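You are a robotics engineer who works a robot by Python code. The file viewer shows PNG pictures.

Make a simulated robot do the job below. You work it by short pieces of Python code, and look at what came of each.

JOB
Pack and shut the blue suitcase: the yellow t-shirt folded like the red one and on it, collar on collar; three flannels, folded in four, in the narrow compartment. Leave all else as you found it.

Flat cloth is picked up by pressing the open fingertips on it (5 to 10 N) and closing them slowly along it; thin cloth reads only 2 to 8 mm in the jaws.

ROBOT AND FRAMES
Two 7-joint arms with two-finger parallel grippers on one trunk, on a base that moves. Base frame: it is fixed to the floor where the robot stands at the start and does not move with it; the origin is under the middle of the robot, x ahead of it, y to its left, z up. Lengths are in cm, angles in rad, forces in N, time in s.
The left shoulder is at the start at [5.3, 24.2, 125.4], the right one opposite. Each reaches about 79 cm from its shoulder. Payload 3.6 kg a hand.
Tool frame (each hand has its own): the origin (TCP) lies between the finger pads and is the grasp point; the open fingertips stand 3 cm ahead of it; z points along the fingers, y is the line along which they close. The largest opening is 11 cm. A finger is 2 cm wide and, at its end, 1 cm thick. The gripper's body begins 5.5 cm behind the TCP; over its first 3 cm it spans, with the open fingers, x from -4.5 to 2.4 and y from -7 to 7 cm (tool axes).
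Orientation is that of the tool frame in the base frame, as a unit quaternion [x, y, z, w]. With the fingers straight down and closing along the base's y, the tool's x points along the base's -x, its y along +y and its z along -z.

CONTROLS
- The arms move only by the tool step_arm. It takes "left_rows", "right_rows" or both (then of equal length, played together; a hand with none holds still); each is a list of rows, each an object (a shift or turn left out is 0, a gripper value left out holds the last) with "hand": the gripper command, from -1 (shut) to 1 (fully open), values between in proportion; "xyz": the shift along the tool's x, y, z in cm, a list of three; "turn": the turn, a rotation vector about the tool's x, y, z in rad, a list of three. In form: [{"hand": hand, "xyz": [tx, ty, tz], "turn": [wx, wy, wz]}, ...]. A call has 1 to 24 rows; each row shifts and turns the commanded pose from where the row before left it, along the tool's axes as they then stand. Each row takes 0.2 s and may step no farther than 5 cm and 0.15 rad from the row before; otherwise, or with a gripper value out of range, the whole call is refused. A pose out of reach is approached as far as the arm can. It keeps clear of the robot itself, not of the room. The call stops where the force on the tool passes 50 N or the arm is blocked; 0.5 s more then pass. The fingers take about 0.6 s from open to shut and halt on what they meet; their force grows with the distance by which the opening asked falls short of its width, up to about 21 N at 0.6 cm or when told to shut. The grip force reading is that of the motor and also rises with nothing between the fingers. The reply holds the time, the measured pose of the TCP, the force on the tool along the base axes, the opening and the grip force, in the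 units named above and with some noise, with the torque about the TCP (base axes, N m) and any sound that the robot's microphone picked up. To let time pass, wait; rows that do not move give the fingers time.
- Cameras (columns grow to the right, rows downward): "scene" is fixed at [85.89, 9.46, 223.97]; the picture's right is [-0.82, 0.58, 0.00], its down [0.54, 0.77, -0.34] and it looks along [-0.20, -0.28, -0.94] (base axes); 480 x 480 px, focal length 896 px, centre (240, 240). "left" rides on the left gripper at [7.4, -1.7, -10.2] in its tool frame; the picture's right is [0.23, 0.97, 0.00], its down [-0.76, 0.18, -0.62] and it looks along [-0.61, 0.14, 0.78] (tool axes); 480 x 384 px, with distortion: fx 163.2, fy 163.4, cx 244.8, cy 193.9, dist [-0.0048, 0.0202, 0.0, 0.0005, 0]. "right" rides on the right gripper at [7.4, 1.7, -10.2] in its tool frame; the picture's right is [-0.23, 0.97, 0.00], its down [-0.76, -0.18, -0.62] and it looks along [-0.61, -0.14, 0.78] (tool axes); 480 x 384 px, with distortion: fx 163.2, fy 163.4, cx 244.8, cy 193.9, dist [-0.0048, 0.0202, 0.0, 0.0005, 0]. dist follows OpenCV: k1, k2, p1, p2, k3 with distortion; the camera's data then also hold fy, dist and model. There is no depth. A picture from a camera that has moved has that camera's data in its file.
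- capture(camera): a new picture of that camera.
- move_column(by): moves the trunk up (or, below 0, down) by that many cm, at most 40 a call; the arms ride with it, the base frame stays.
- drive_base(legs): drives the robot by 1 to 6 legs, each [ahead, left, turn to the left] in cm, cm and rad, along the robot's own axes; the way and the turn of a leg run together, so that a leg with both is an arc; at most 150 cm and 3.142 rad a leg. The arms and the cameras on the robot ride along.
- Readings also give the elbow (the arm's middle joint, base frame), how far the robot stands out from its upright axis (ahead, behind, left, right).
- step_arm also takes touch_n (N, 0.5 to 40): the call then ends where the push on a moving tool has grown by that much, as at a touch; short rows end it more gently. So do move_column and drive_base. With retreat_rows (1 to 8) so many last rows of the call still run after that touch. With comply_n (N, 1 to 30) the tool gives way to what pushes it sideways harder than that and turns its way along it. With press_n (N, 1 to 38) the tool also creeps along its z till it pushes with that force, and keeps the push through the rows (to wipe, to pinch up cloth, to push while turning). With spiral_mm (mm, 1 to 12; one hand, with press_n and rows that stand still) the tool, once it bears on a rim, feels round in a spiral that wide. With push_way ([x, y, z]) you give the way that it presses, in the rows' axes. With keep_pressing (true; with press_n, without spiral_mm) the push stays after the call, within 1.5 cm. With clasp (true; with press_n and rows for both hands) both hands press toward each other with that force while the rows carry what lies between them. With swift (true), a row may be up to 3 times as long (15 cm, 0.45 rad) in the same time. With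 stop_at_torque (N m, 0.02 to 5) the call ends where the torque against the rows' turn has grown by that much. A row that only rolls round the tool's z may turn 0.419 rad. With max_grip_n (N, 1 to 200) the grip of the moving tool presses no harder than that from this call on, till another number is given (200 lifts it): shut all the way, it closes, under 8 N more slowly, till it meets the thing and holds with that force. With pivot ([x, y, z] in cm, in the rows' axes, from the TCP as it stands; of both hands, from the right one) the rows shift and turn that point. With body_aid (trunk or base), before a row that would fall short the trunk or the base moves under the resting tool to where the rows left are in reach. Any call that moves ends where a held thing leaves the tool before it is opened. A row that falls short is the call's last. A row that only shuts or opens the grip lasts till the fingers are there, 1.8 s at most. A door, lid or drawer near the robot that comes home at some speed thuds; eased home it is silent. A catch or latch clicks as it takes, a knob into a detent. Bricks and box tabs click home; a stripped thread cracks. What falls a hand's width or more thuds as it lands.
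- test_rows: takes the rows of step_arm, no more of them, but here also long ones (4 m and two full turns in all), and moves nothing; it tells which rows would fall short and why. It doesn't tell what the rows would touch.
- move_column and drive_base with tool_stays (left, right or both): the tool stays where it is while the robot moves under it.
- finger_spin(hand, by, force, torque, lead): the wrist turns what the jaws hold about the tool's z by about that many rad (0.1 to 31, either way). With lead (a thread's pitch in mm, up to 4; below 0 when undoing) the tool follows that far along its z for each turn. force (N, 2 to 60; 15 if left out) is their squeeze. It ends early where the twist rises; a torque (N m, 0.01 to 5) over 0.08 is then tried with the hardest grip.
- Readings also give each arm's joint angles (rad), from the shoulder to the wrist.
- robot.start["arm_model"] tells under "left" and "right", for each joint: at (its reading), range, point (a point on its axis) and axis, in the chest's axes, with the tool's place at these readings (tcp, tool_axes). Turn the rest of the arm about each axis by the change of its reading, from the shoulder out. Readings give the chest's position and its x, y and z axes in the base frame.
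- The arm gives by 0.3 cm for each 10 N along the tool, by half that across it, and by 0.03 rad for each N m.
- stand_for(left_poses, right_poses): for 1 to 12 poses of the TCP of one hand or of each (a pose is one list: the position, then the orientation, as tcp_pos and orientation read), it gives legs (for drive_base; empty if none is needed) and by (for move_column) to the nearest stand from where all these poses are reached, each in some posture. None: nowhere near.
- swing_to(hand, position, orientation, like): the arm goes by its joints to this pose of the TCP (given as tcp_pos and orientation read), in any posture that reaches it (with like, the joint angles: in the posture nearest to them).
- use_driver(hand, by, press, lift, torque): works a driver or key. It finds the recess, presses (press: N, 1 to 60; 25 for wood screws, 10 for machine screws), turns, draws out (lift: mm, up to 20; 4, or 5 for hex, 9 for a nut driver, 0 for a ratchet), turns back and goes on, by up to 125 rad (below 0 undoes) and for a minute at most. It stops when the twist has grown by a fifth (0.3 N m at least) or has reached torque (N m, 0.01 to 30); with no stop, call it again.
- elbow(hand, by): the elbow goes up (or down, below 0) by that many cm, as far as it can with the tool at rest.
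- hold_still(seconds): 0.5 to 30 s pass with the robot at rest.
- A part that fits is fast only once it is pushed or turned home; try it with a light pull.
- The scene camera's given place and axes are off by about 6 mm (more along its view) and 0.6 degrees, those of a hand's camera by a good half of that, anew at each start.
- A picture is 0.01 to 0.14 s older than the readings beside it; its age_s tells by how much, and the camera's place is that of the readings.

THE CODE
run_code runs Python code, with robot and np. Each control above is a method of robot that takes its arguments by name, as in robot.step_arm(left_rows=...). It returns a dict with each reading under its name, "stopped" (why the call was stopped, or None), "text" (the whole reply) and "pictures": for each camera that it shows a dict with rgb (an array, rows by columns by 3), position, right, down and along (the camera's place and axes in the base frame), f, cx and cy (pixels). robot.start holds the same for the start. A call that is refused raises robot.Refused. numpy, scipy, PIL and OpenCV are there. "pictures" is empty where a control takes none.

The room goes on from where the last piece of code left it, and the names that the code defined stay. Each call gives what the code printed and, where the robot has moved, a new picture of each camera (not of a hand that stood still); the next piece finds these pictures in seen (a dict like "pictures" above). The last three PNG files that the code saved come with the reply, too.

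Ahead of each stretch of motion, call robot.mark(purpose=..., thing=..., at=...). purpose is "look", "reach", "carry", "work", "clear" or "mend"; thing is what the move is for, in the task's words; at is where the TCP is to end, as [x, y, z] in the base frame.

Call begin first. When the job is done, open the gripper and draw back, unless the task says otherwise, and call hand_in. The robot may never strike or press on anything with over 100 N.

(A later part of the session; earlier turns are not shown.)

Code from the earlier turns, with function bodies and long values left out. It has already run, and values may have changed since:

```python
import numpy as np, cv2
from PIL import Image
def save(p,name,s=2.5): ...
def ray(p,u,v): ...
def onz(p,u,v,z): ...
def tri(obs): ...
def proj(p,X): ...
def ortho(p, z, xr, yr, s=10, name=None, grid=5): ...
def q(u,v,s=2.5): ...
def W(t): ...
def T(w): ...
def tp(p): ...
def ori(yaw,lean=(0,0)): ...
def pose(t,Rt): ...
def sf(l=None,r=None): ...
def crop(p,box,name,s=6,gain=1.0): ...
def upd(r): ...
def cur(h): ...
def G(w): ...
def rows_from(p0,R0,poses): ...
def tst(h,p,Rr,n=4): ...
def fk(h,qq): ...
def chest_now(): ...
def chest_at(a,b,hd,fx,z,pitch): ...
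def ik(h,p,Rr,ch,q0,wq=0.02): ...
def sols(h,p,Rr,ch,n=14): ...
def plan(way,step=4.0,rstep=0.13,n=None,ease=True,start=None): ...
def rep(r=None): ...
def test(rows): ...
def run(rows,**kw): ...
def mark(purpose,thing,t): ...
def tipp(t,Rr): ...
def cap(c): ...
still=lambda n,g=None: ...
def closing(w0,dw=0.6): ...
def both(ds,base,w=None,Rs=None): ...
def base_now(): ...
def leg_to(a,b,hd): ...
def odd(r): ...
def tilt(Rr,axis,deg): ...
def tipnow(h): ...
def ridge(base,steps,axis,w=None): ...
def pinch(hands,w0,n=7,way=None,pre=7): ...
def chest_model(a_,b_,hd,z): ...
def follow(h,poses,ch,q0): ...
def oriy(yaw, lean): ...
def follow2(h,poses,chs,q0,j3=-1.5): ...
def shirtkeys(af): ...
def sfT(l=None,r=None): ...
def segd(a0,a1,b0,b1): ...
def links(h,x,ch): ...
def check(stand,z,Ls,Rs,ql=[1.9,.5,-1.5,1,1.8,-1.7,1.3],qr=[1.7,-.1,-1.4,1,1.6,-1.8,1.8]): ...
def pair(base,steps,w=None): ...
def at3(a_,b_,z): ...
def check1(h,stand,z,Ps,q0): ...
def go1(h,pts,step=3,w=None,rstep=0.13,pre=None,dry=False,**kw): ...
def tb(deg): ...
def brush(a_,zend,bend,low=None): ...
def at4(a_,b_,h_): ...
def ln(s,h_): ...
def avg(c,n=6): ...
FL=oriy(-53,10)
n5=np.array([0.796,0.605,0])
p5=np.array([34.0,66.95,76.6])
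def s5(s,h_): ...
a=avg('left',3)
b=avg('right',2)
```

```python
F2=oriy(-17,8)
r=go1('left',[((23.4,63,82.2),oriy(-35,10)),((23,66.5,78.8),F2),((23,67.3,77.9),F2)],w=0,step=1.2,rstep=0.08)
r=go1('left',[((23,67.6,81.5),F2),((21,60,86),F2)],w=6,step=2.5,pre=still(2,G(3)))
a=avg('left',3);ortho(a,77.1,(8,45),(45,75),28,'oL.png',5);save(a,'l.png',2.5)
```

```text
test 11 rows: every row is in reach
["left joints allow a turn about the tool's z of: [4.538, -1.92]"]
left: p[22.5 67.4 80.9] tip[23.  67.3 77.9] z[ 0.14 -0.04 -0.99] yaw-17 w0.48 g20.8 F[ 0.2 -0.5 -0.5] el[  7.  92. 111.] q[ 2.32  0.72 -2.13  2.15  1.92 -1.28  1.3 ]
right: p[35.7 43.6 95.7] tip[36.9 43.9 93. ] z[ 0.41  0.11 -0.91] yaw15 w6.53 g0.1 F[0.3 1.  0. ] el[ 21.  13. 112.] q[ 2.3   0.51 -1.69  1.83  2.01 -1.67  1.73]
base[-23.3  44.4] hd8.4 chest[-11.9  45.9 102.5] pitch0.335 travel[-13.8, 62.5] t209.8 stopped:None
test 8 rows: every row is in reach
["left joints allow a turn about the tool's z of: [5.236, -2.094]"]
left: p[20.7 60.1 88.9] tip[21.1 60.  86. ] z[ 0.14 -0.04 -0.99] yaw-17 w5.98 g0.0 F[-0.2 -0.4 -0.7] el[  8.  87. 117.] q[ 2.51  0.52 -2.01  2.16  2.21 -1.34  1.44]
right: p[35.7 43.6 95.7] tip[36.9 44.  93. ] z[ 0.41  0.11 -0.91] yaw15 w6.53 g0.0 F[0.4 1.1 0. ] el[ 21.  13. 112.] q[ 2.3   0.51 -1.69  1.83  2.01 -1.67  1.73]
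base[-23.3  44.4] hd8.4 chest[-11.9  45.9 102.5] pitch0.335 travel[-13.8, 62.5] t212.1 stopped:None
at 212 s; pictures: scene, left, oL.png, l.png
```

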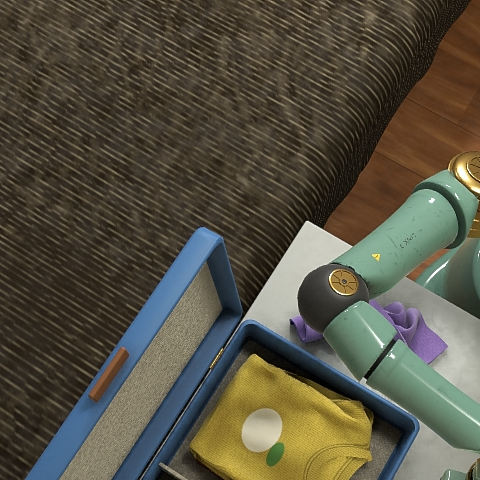

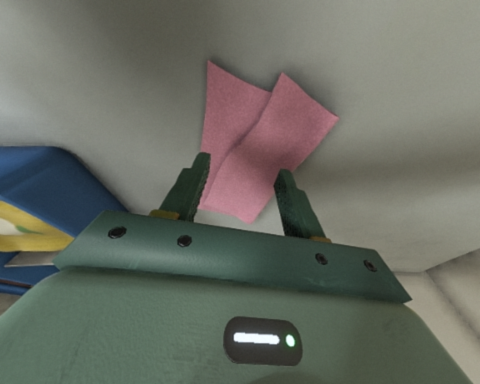

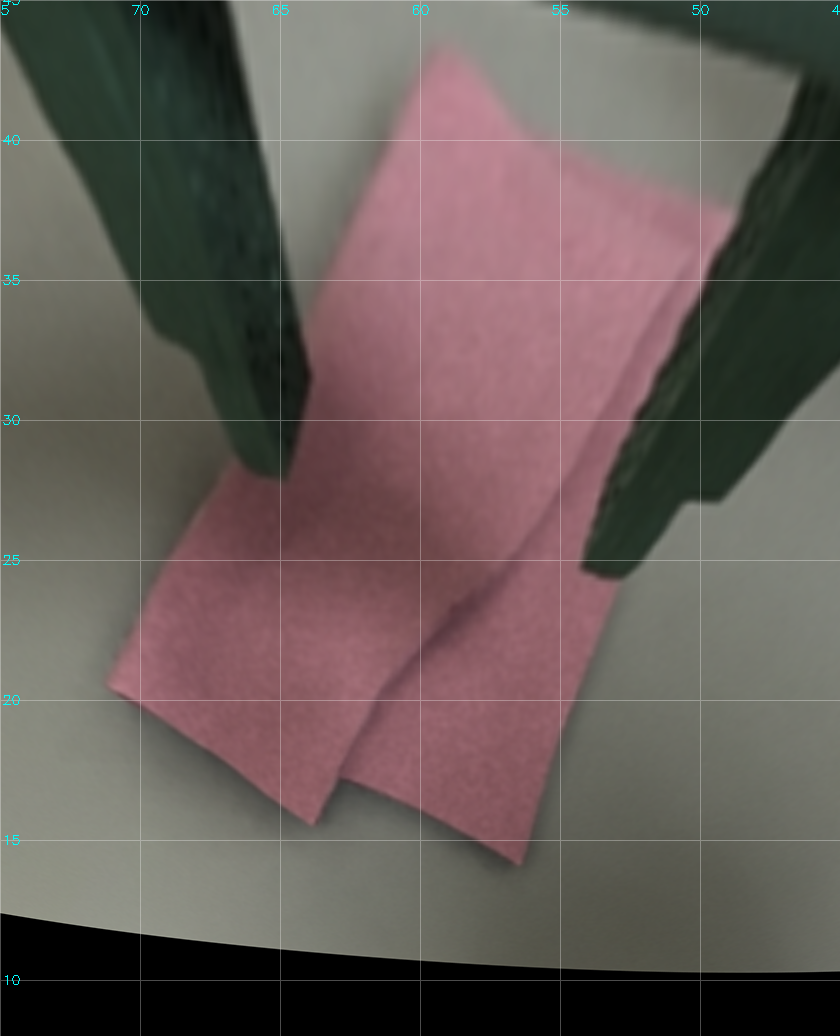

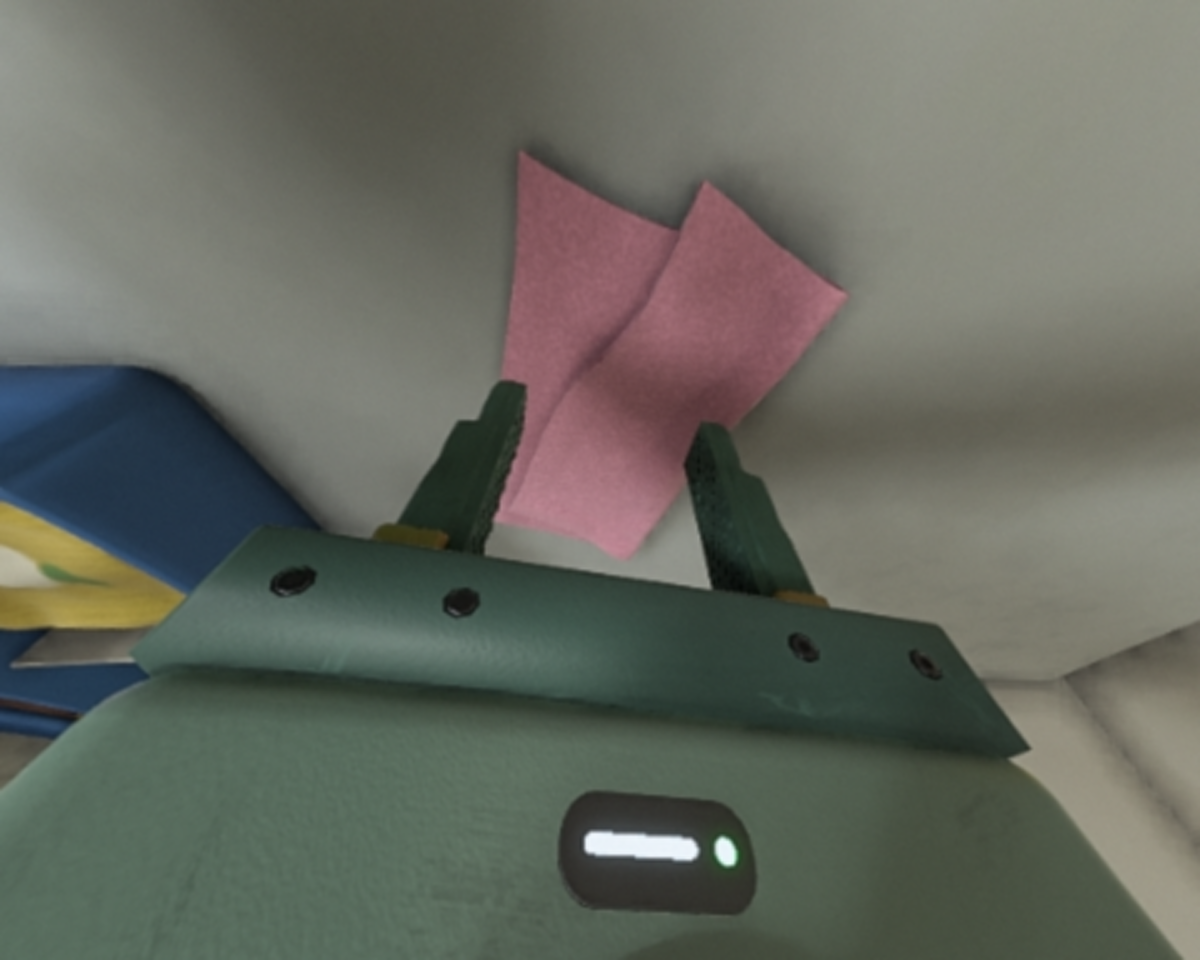

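```python
mark('mend','pink flannel',(17.2,64.5,80))
F3=oriy(52,0)
go1('left',[((17.2,64.5,81),F3),((17.2,64.5,77),F3),((16.7,57.3,79),oriy(64,0))],w=3.2,dry=True)
r=go1('left',[((17.2,64.5,80.5),F3)],w=3.2,step=2.5)
a=avg('left',3);ortho(a,77.1,(8,30),(50,75),36,'oL.png',5);save(a,'l.png',2.5)
```

```text
test 16 rows: every row is in reach
test 11 rows: every row is in reach
["left joints allow a turn about the tool's z of: [6.283, -0.698]"]
left: p[17.2 64.5 83.6] tip[17.2 64.5 80.6] z[-0. -0. -1.] yaw52 w3.17 g0.1 F[ 0.3 -0.2 -0.4] el[  7.  88. 117.] q[ 2.55  0.56 -2.25  2.25  2.18 -1.2   2.52]
right: p[35.7 43.7 95.7] tip[37. 44. 93.] z[ 0.41  0.11 -0.91] yaw15 w6.53 g0.0 F[0.4 0.7 0.1] el[ 21.  13. 112.] q[ 2.3   0.51 -1.69  1.83  2.01 -1.67  1.73]
base[-23.3  44.4] hd8.4 chest[-11.9  45.9 102.5] pitch0.335 travel[-13.8, 62.5] t214.8 stopped:None
at 215 s; pictures: scene, left, oL.png, l.png
```

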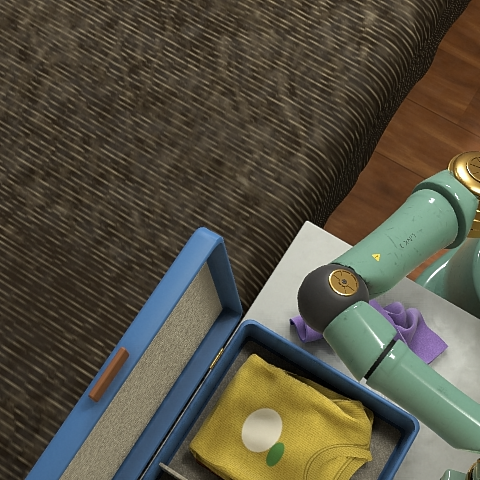

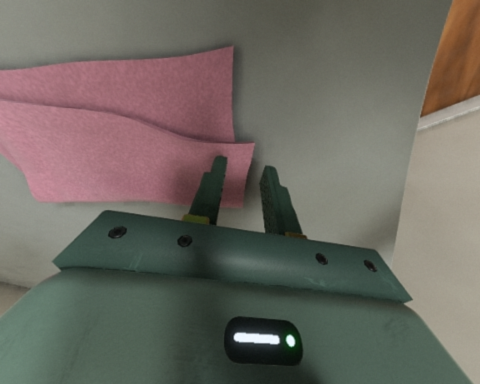

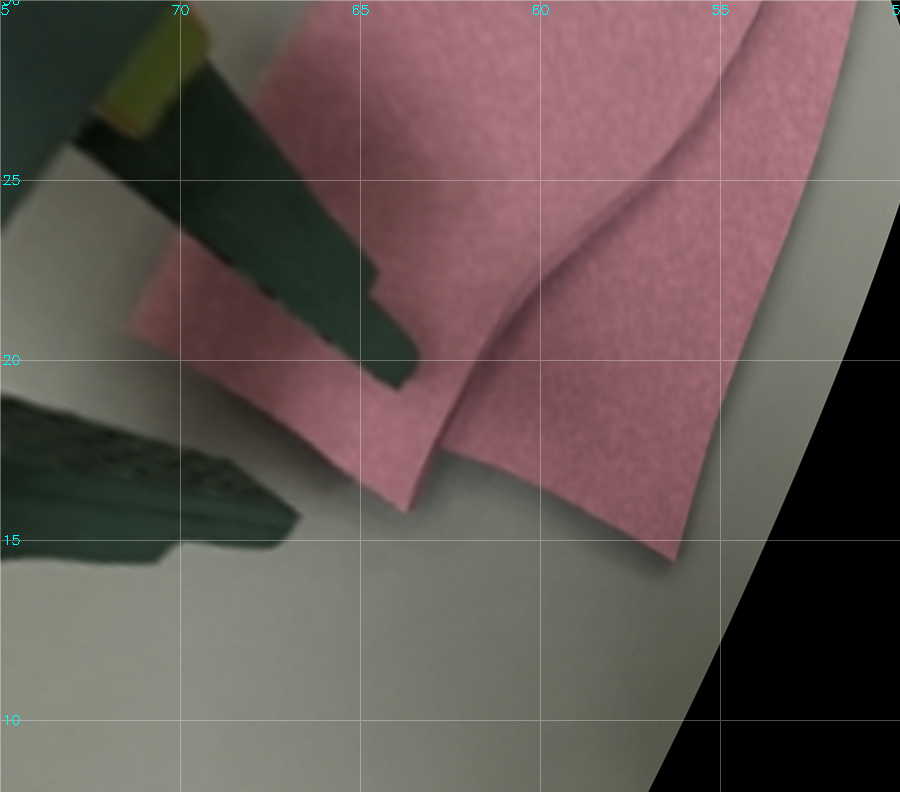

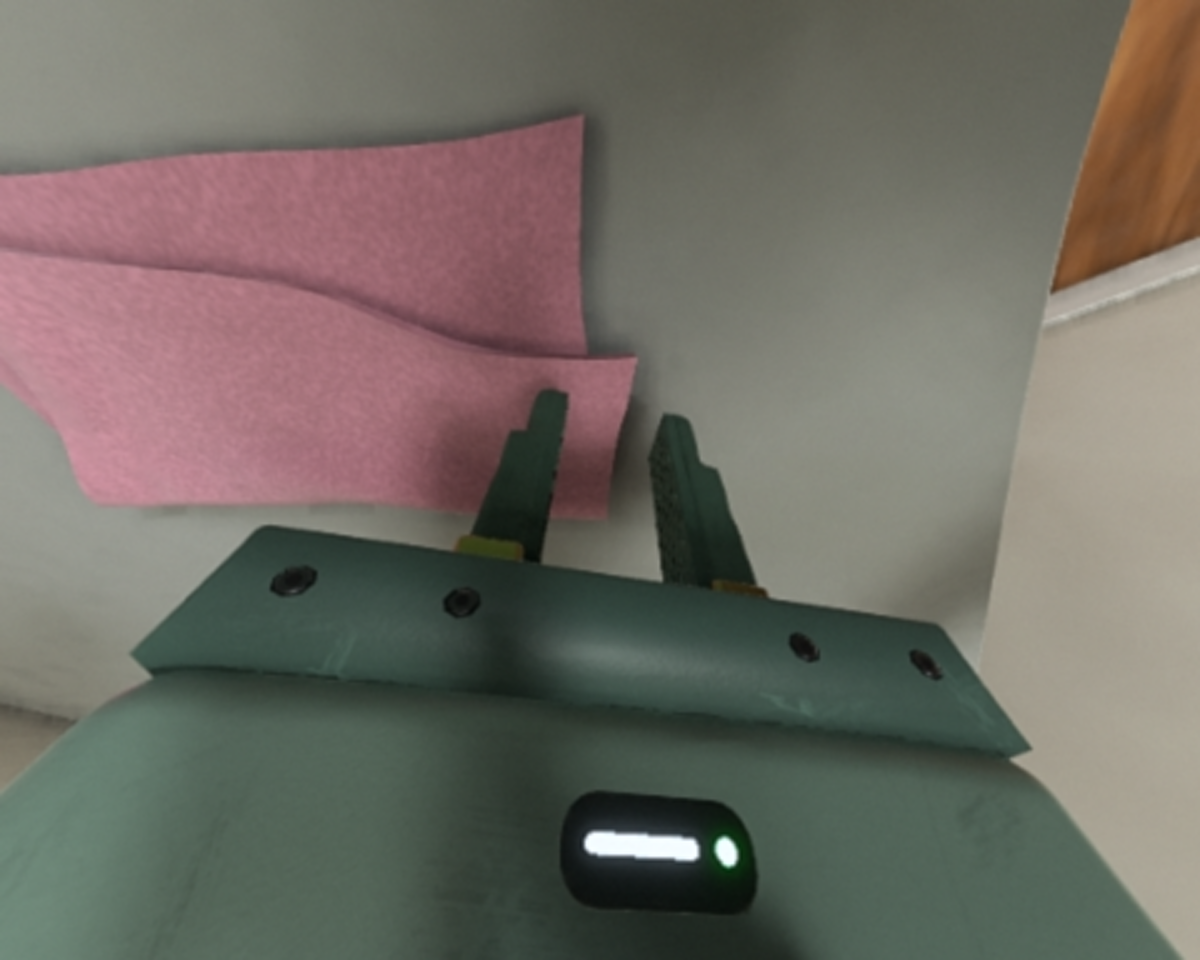

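```python
r=go1('left',[((17.35,64.35,77.1),F3)],w=3.2,step=1.8)
r=run({'left_rows':still(6)+closing(3.2,0.5)},press_n=5)
a=avg('left',3);ortho(a,77.1,(8,30),(50,75),36,'oL.png',5);save(a,'l.png',2.5)
```

```text
test 3 rows: every row is in reach
["left joints allow a turn about the tool's z of: [6.283, -0.698]"]
left: p[17.3 64.3 80.1] tip[17.3 64.3 77.1] z[-0.01 -0.   -1.  ] yaw52 w3.17 g0.1 F[ 0.1 -0.3 -0.2] el[  9.  87. 115.] q[ 2.46  0.52 -2.29  2.24  2.05 -1.13  2.56]
right: p[35.7 43.7 95.7] tip[37. 44. 93.] z[ 0.41  0.11 -0.91] yaw15 w6.53 g0.0 F[0.3 0.9 0.1] el[ 21.  13. 112.] q[ 2.3   0.51 -1.69  1.83  2.01 -1.67  1.73]
base[-23.3  44.4] hd8.4 chest[-11.9  45.9 102.5] pitch0.335 travel[-13.8, 62.5] t215.7 stopped:None
["left joints allow a turn about the tool's z of: [6.283, -0.524]"]
left: p[17.3 64.2 79.6] tip[17.3 64.2 76.6] z[ 0. -0. -1.] yaw52 w0.41 g20.6 F[ 1.4 -0.2  4.3] el[  9.  87. 115.] q[ 2.45  0.52 -2.29  2.24  2.02 -1.12  2.57]
right: p[35.7 43.6 95.7] tip[36.9 44.  93. ] z[ 0.41  0.11 -0.91] yaw15 w6.53 g0.1 F[0.2 0.8 0. ] el[ 21.  13. 112.] q[ 2.3   0.51 -1.69  1.83  2.01 -1.67  1.73]
base[-23.3  44.4] hd8.4 chest[-11.9  45.9 102.5] pitch0.335 travel[-13.8, 62.5] t219.7 stopped:None
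at 220 s; pictures: scene, left, oL.png, l.png
```

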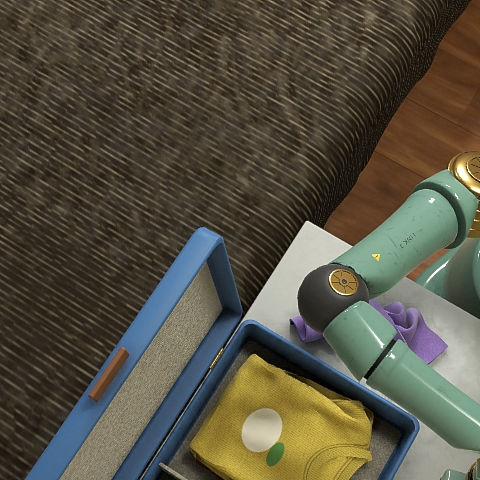

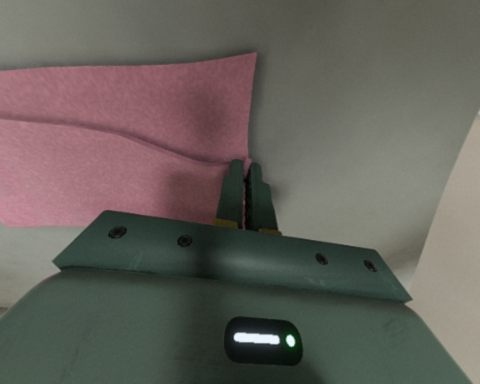

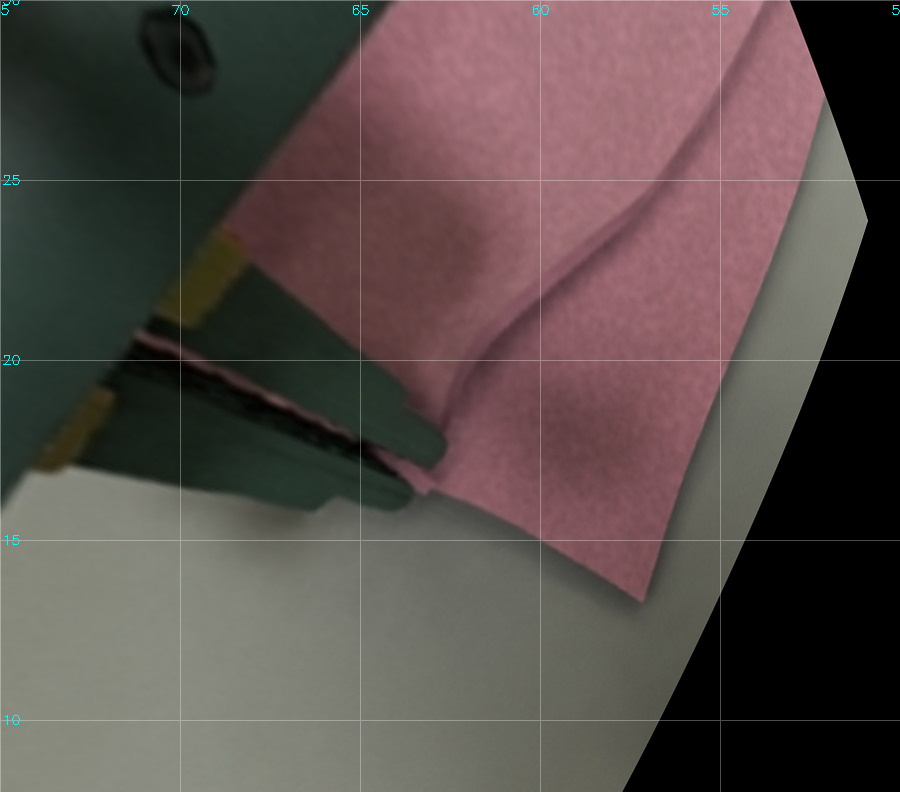

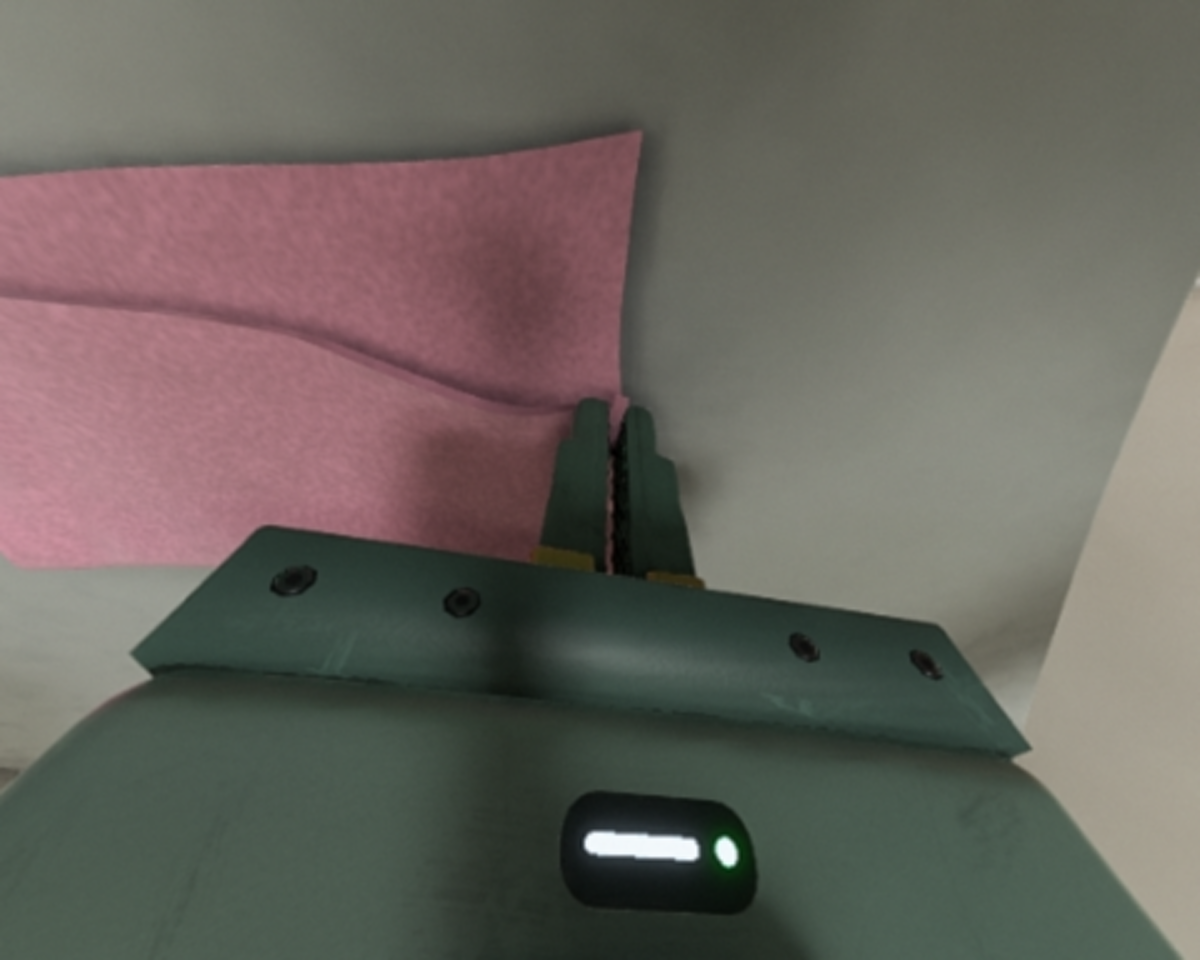

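```python
import inspect
print(tipnow('left'),tipnow('right'))
p=cap('scene'); ortho(p,76.8,(0,70),(0,90),10,'o.png')
```

```text
[17.33366549 64.24536894 76.61003002] [36.94415108 43.95938578 93.0033041 ]
at 220 s; pictures: o.png
```

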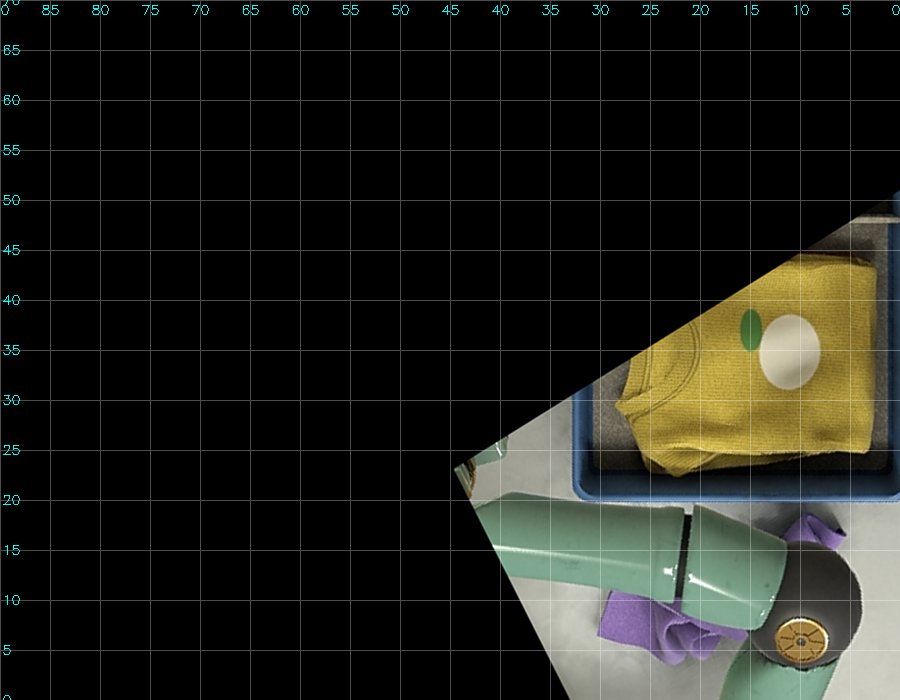

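```python
mark('mend','pink flannel',(16.0,58.0,81))
go1('left',[((17.1,63.4,79.3),oriy(54,0))],step=1.2,w=0)
pl=cap('left');pr=cap('right')
ortho(pl,76.8,(0,50),(38,88),14,'ol.png');ortho(pr,76.8,(0,50),(38,88),14,'or.png')
Image.fromarray(pl['rgb']).resize((960,768),Image.LANCZOS).save('l.png')
```

```text
test 3 rows: every row is in reach
["left joints allow a turn about the tool's z of: [6.283, -0.698]"]
left: p[17.1 63.4 82.1] tip[17.  63.4 79.1] z[-0.01 -0.   -1.  ] yaw54 w0.41 g21.2 F[ 0.3 -0.  -0.5] el[  9.  86. 116.] q[ 2.51  0.5  -2.26  2.24  2.14 -1.16  2.59]
right: p[35.7 43.7 95.7] tip[37. 44. 93.] z[ 0.41  0.11 -0.91] yaw15 w6.53 g0.1 F[ 0.5  0.9 -0.1] el[ 21.  13. 112.] q[ 2.3   0.51 -1.69  1.83  2.01 -1.67  1.73]
base[-23.3  44.4] hd8.4 chest[-11.9  45.9 102.5] pitch0.335 travel[-13.8, 62.5] t220.8 stopped:None
at 221 s; pictures: scene, left, ol.png, or.png, l.png
```

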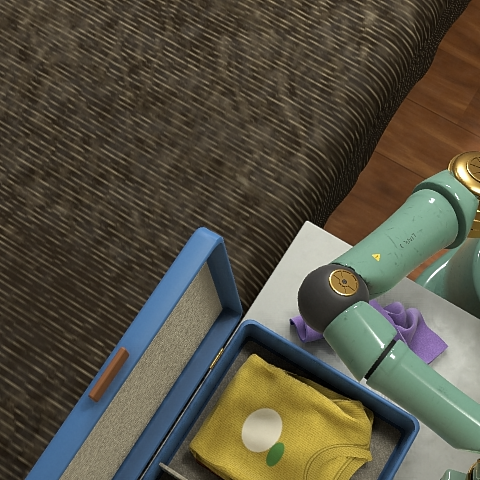

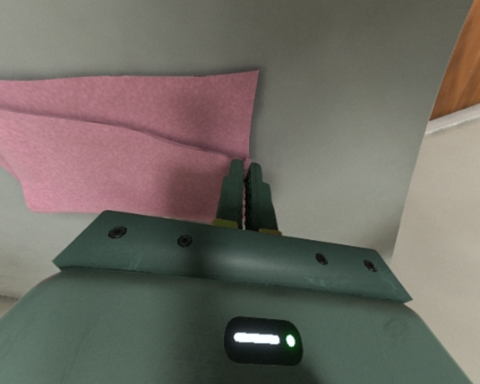

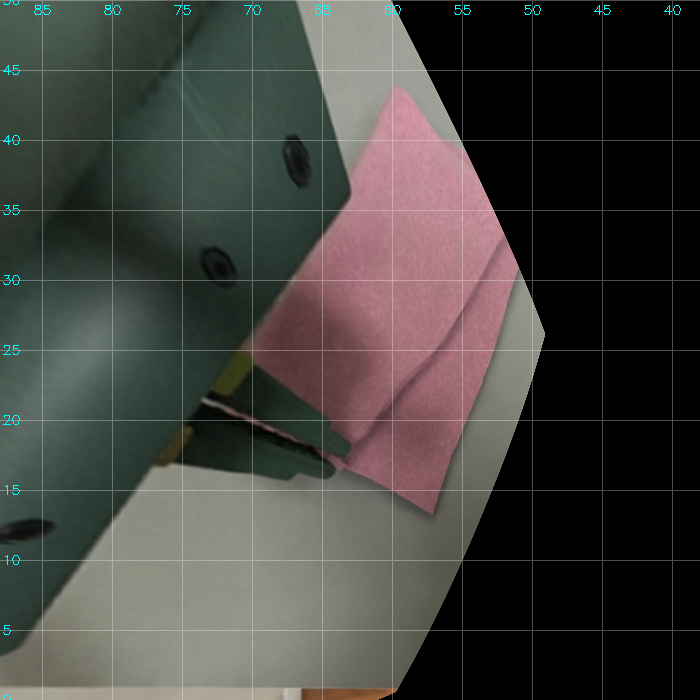

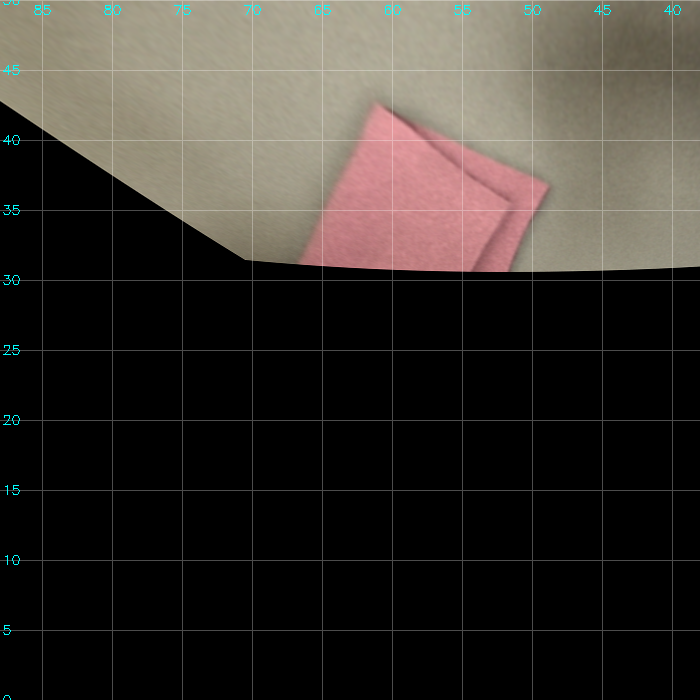

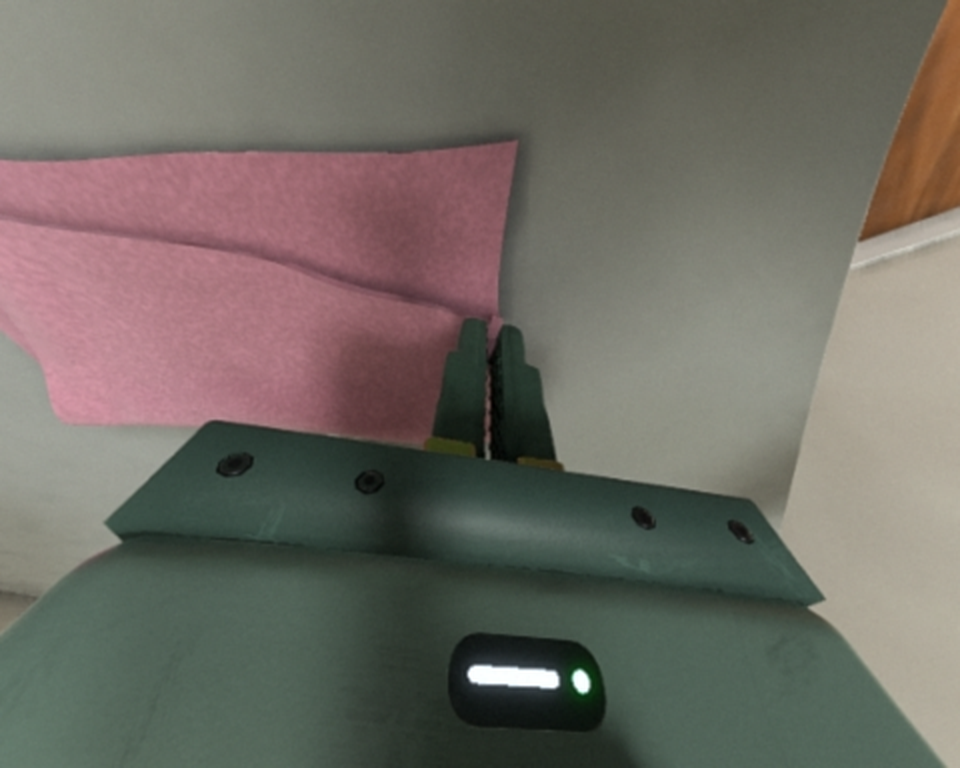

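```python
go1('left',[((16.3,60.8,81.8),oriy(58,0)),((15.6,58.2,78.8),oriy(63,0))],step=1.2,w=0)
pl=cap('left');pr=cap('right')
ortho(pl,76.8,(0,50),(38,88),14,'ol.png');ortho(pr,76.8,(0,50),(38,88),14,'or.png')
Image.fromarray(pl['rgb']).resize((960,768),Image.LANCZOS).save('l.png')
```

```text
test 8 rows: every row is in reach
["left joints allow a turn about the tool's z of: [6.283, -0.698]"]
left: p[15.6 58.2 81.7] tip[15.6 58.2 78.7] z[-0.  0. -1.] yaw63 w0.41 g20.8 F[ 0.6 -0.  -0.4] el[ 11.  81. 118.] q[ 2.53  0.3  -2.23  2.24  2.13 -1.04  2.86]
right: p[35.7 43.6 95.7] tip[37. 44. 93.] z[ 0.41  0.11 -0.91] yaw15 w6.53 g0.0 F[ 0.4  0.7 -0.2] el[ 21.  13. 112.] q[ 2.3   0.51 -1.69  1.83  2.01 -1.67  1.73]
base[-23.3  44.4] hd8.4 chest[-11.9  45.9 102.5] pitch0.335 travel[-13.8, 62.5] t222.8 stopped:None
at 223 s; pictures: scene, left, ol.png, or.png, l.png
```

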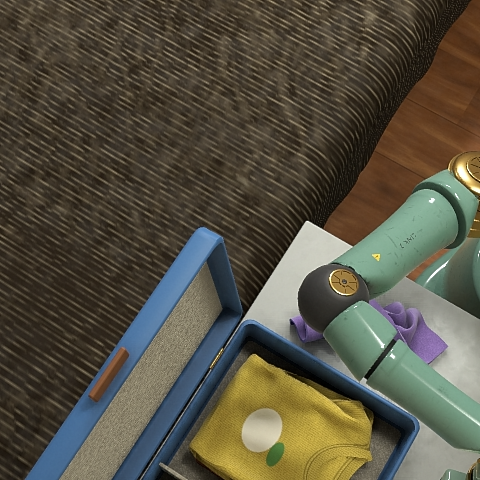

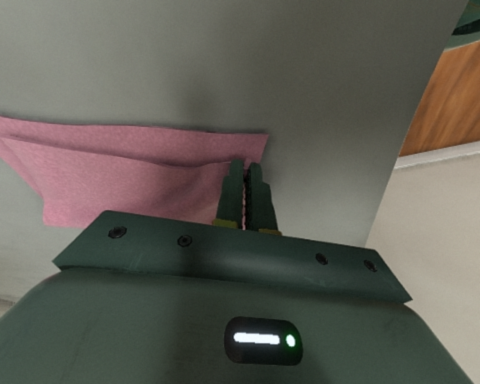

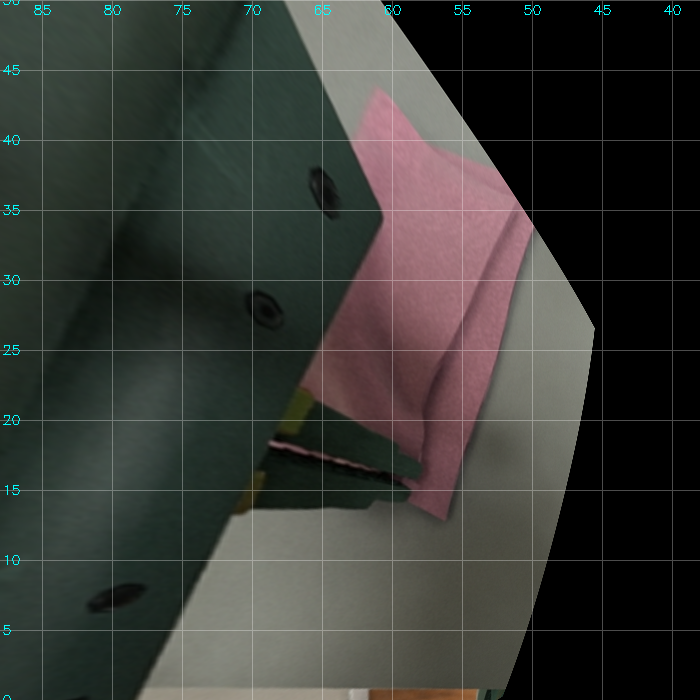

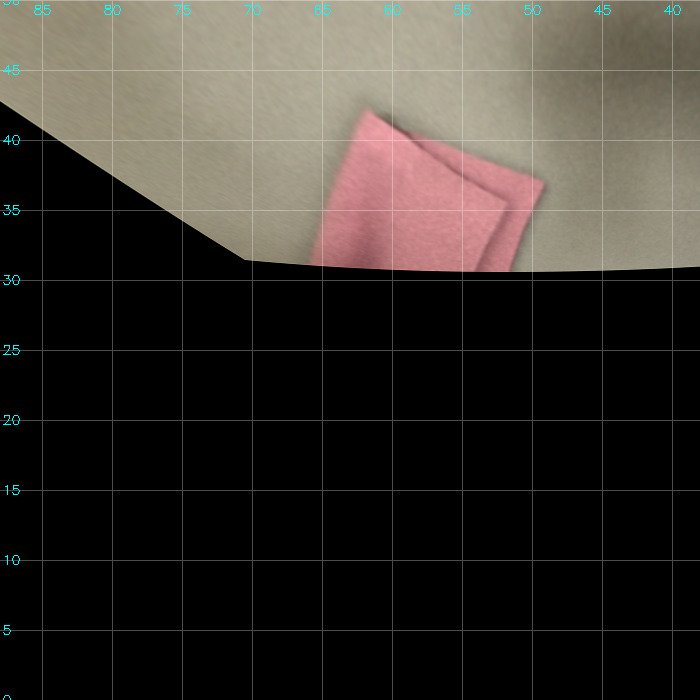

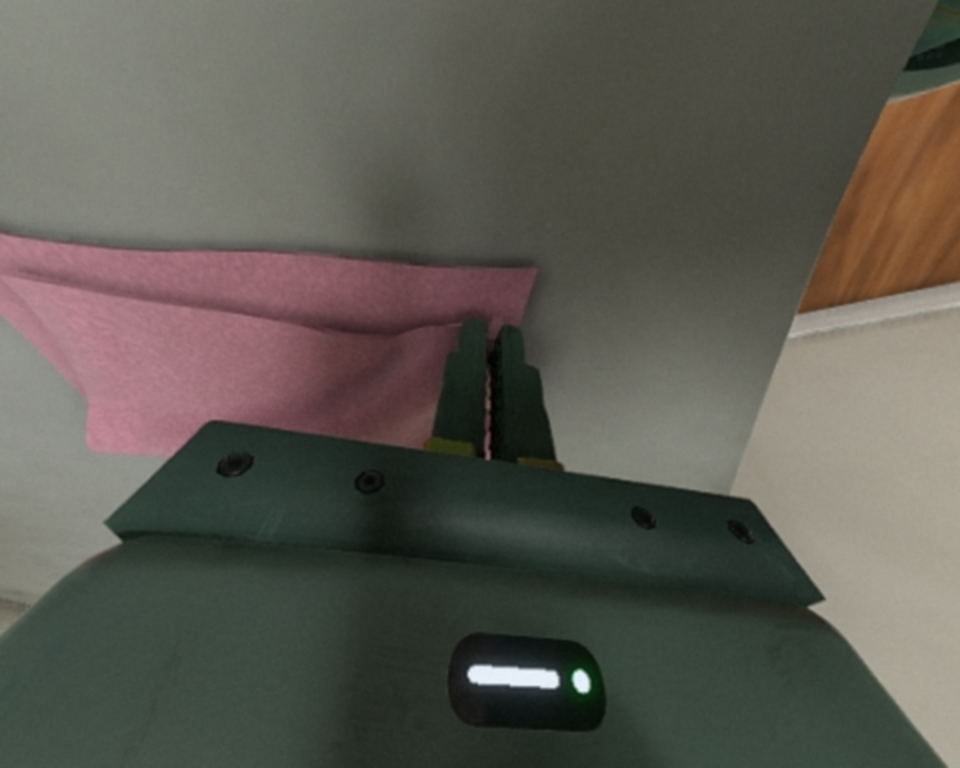

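```python
go1('left',[((14.9,57.0,78.9),oriy(64,0)),((14.6,56.2,78.0),oriy(64,0))],step=1.0,w=0)
pl=cap('left');pr=cap('right')
ortho(pl,76.8,(0,50),(38,88),14,'ol.png');ortho(pr,76.8,(0,50),(38,88),14,'or.png')
Image.fromarray(pl['rgb']).resize((960,768),Image.LANCZOS).save('l.png')
```

```text
test 4 rows: every row is in reach
["left joints allow a turn about the tool's z of: [6.283, -0.873]"]
left: p[14.7 56.2 81. ] tip[14.7 56.2 78. ] z[ 0.  0. -1.] yaw64 w0.41 g20.7 F[ 0.4  0.2 -0.4] el[ 12.  78. 118.] q[ 2.52  0.22 -2.22  2.24  2.11 -1.    2.95]
right: p[35.7 43.7 95.7] tip[37. 44. 93.] z[ 0.41  0.11 -0.91] yaw15 w6.53 g0.0 F[ 0.2  0.7 -0.2] el[ 21.  13. 112.] q[ 2.3   0.51 -1.69  1.83  2.01 -1.67  1.73]
base[-23.3  44.4] hd8.4 chest[-11.9  45.9 102.5] pitch0.335 travel[-13.8, 62.5] t224.1 stopped:None
at 224 s; pictures: scene, left, ol.png, or.png, l.png
```

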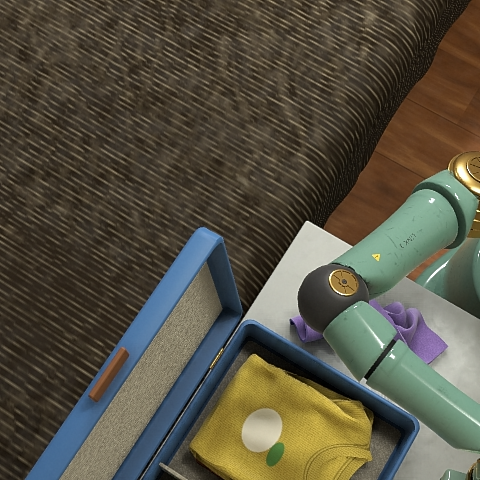

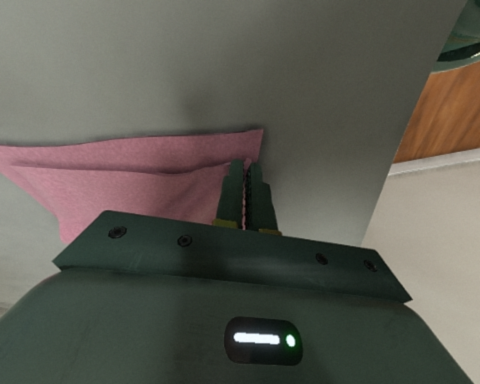

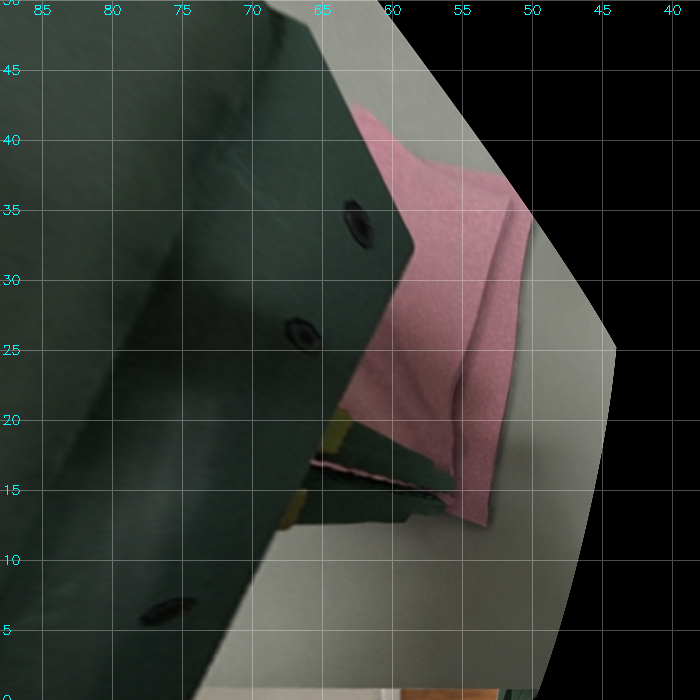

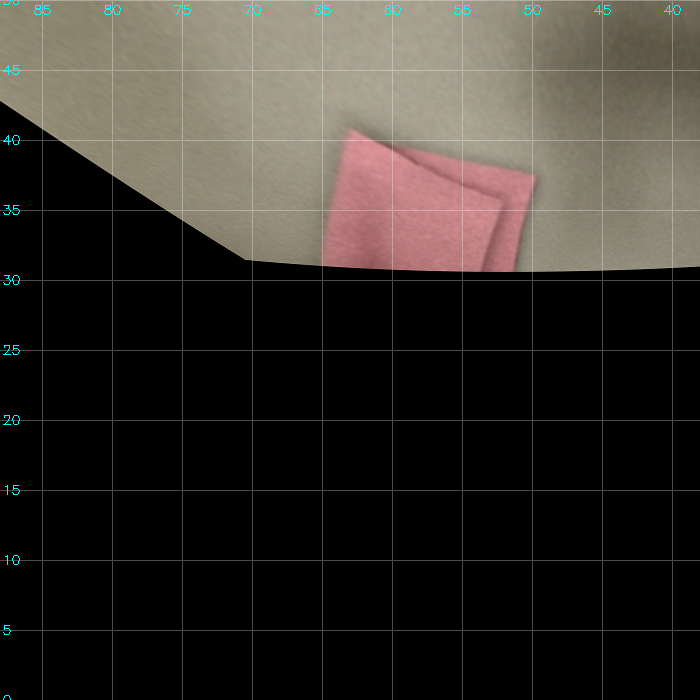

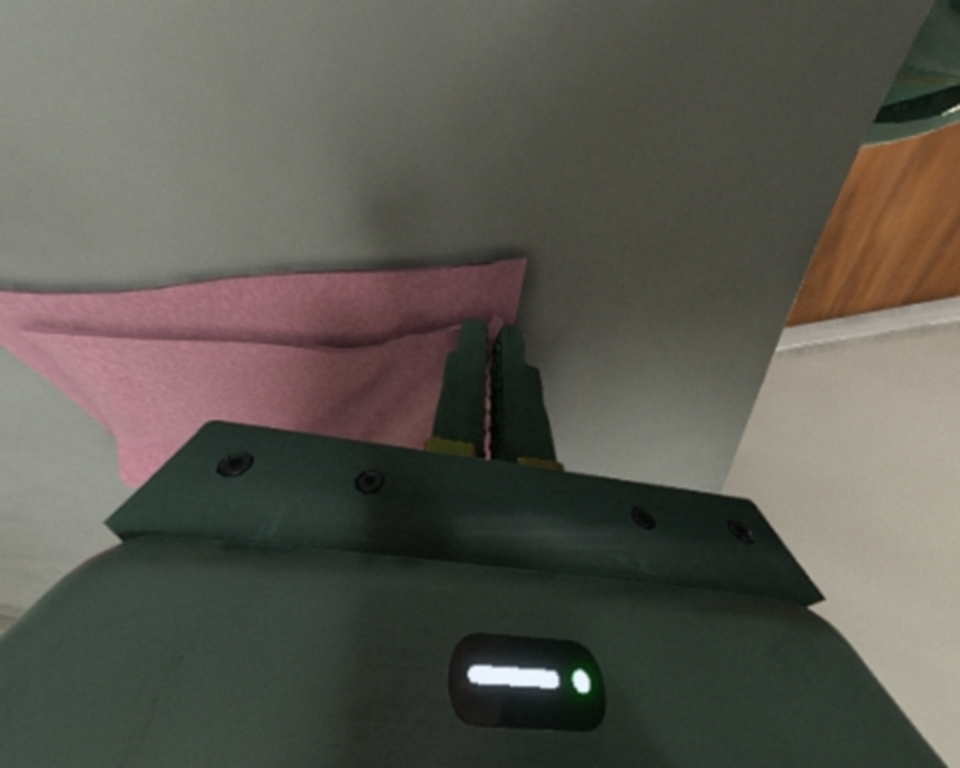

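```python
for tipb in (58.5,60,61.5):
    go1('right',[((30,tipb-6,88),oriy(60,25)),((27.5,tipb,77.4),oriy(80,25))],dry=True)
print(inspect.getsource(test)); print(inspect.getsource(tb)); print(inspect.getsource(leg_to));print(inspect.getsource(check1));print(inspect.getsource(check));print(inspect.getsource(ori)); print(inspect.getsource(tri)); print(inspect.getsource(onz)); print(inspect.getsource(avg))
```

```text
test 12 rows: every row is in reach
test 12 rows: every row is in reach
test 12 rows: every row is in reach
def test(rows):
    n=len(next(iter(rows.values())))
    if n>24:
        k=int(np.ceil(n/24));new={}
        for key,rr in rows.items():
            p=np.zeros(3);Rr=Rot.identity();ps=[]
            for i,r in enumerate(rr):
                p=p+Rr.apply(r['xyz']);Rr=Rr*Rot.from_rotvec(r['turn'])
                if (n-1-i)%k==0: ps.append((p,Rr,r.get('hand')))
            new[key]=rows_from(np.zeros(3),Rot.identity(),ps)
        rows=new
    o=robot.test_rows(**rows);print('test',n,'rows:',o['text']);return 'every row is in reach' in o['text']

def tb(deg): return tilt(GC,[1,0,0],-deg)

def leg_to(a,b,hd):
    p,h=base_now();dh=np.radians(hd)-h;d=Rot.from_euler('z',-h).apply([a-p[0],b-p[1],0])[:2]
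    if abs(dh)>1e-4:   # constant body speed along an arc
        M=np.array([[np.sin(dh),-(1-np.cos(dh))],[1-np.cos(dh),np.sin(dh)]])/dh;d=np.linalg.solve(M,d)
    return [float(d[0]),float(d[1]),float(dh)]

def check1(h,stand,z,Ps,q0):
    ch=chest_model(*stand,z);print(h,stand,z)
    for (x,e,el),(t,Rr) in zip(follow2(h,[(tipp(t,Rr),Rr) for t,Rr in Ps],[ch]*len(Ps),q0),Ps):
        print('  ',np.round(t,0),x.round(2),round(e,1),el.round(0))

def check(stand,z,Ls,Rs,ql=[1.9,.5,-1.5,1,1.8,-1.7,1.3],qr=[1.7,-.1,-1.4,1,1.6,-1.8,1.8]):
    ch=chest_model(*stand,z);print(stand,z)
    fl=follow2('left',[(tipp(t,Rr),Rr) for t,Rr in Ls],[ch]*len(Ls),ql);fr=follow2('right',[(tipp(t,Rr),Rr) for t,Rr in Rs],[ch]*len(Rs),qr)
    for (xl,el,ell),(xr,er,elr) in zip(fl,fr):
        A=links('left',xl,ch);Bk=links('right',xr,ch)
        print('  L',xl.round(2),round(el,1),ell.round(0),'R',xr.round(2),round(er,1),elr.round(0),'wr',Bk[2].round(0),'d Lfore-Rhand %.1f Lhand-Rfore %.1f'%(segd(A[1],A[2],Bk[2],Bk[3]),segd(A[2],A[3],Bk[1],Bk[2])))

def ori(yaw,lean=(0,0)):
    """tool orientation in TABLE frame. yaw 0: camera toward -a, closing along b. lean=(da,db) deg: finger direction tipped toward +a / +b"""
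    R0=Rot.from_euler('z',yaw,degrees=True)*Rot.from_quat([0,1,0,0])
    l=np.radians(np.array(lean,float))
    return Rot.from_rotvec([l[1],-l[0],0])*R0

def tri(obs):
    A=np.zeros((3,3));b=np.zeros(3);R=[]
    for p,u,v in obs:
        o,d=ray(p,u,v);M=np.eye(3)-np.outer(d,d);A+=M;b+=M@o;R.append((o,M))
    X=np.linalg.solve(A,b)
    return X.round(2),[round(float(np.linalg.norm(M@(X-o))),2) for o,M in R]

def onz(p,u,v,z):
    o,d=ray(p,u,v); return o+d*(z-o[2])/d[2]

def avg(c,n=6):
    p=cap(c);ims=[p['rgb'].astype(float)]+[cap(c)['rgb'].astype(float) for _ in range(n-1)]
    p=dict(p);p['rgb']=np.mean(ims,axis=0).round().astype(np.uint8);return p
at 224 s; pictures: scene
```

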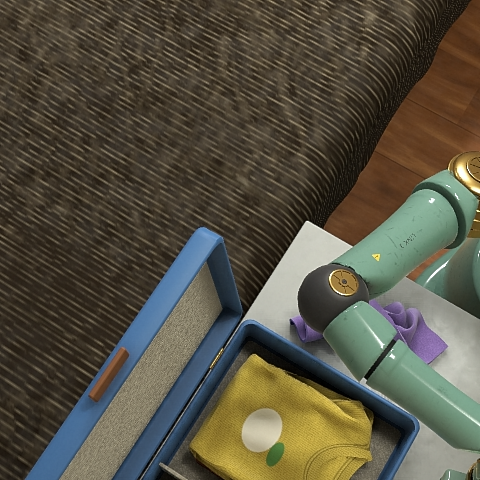

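```python
mark('clear','pink flannel',(14,68,95))
go1('left',[((14.6,56.4,82),oriy(62,0),3.5),((14,68,92),oriy(20,0),5)],step=3,pre=still(2,G(3.5)))
pl=avg('left',3);pr=cap('right')
ortho(pl,76.9,(0,50),(38,88),14,'ol.png');ortho(pr,76.9,(0,50),(38,88),14,'or.png')
```

```text
test 11 rows: every row is in reach
["left joints allow a turn about the tool's z of: [5.585, -1.222]"]
left: p[13.8 68.  95. ] tip[13.8 68.  92. ] z[ 0.   -0.01 -1.  ] yaw20 w4.99 g0.1 F[ 0.4 -0.2 -0.3] el[  0.  94. 117.] q[ 2.67  0.84 -1.95  2.3   2.6  -1.7   2.05]
right: p[35.7 43.7 95.7] tip[36.9 44.  93. ] z[ 0.41  0.11 -0.91] yaw15 w6.53 g0.0 F[0.3 0.8 0.3] el[ 21.  13. 112.] q[ 2.3   0.51 -1.69  1.83  2.01 -1.67  1.73]
base[-23.3  44.4] hd8.4 chest[-11.9  45.9 102.5] pitch0.335 travel[-13.8, 62.5] t227.0 stopped:None
at 227 s; pictures: scene, left, ol.png, or.png
```

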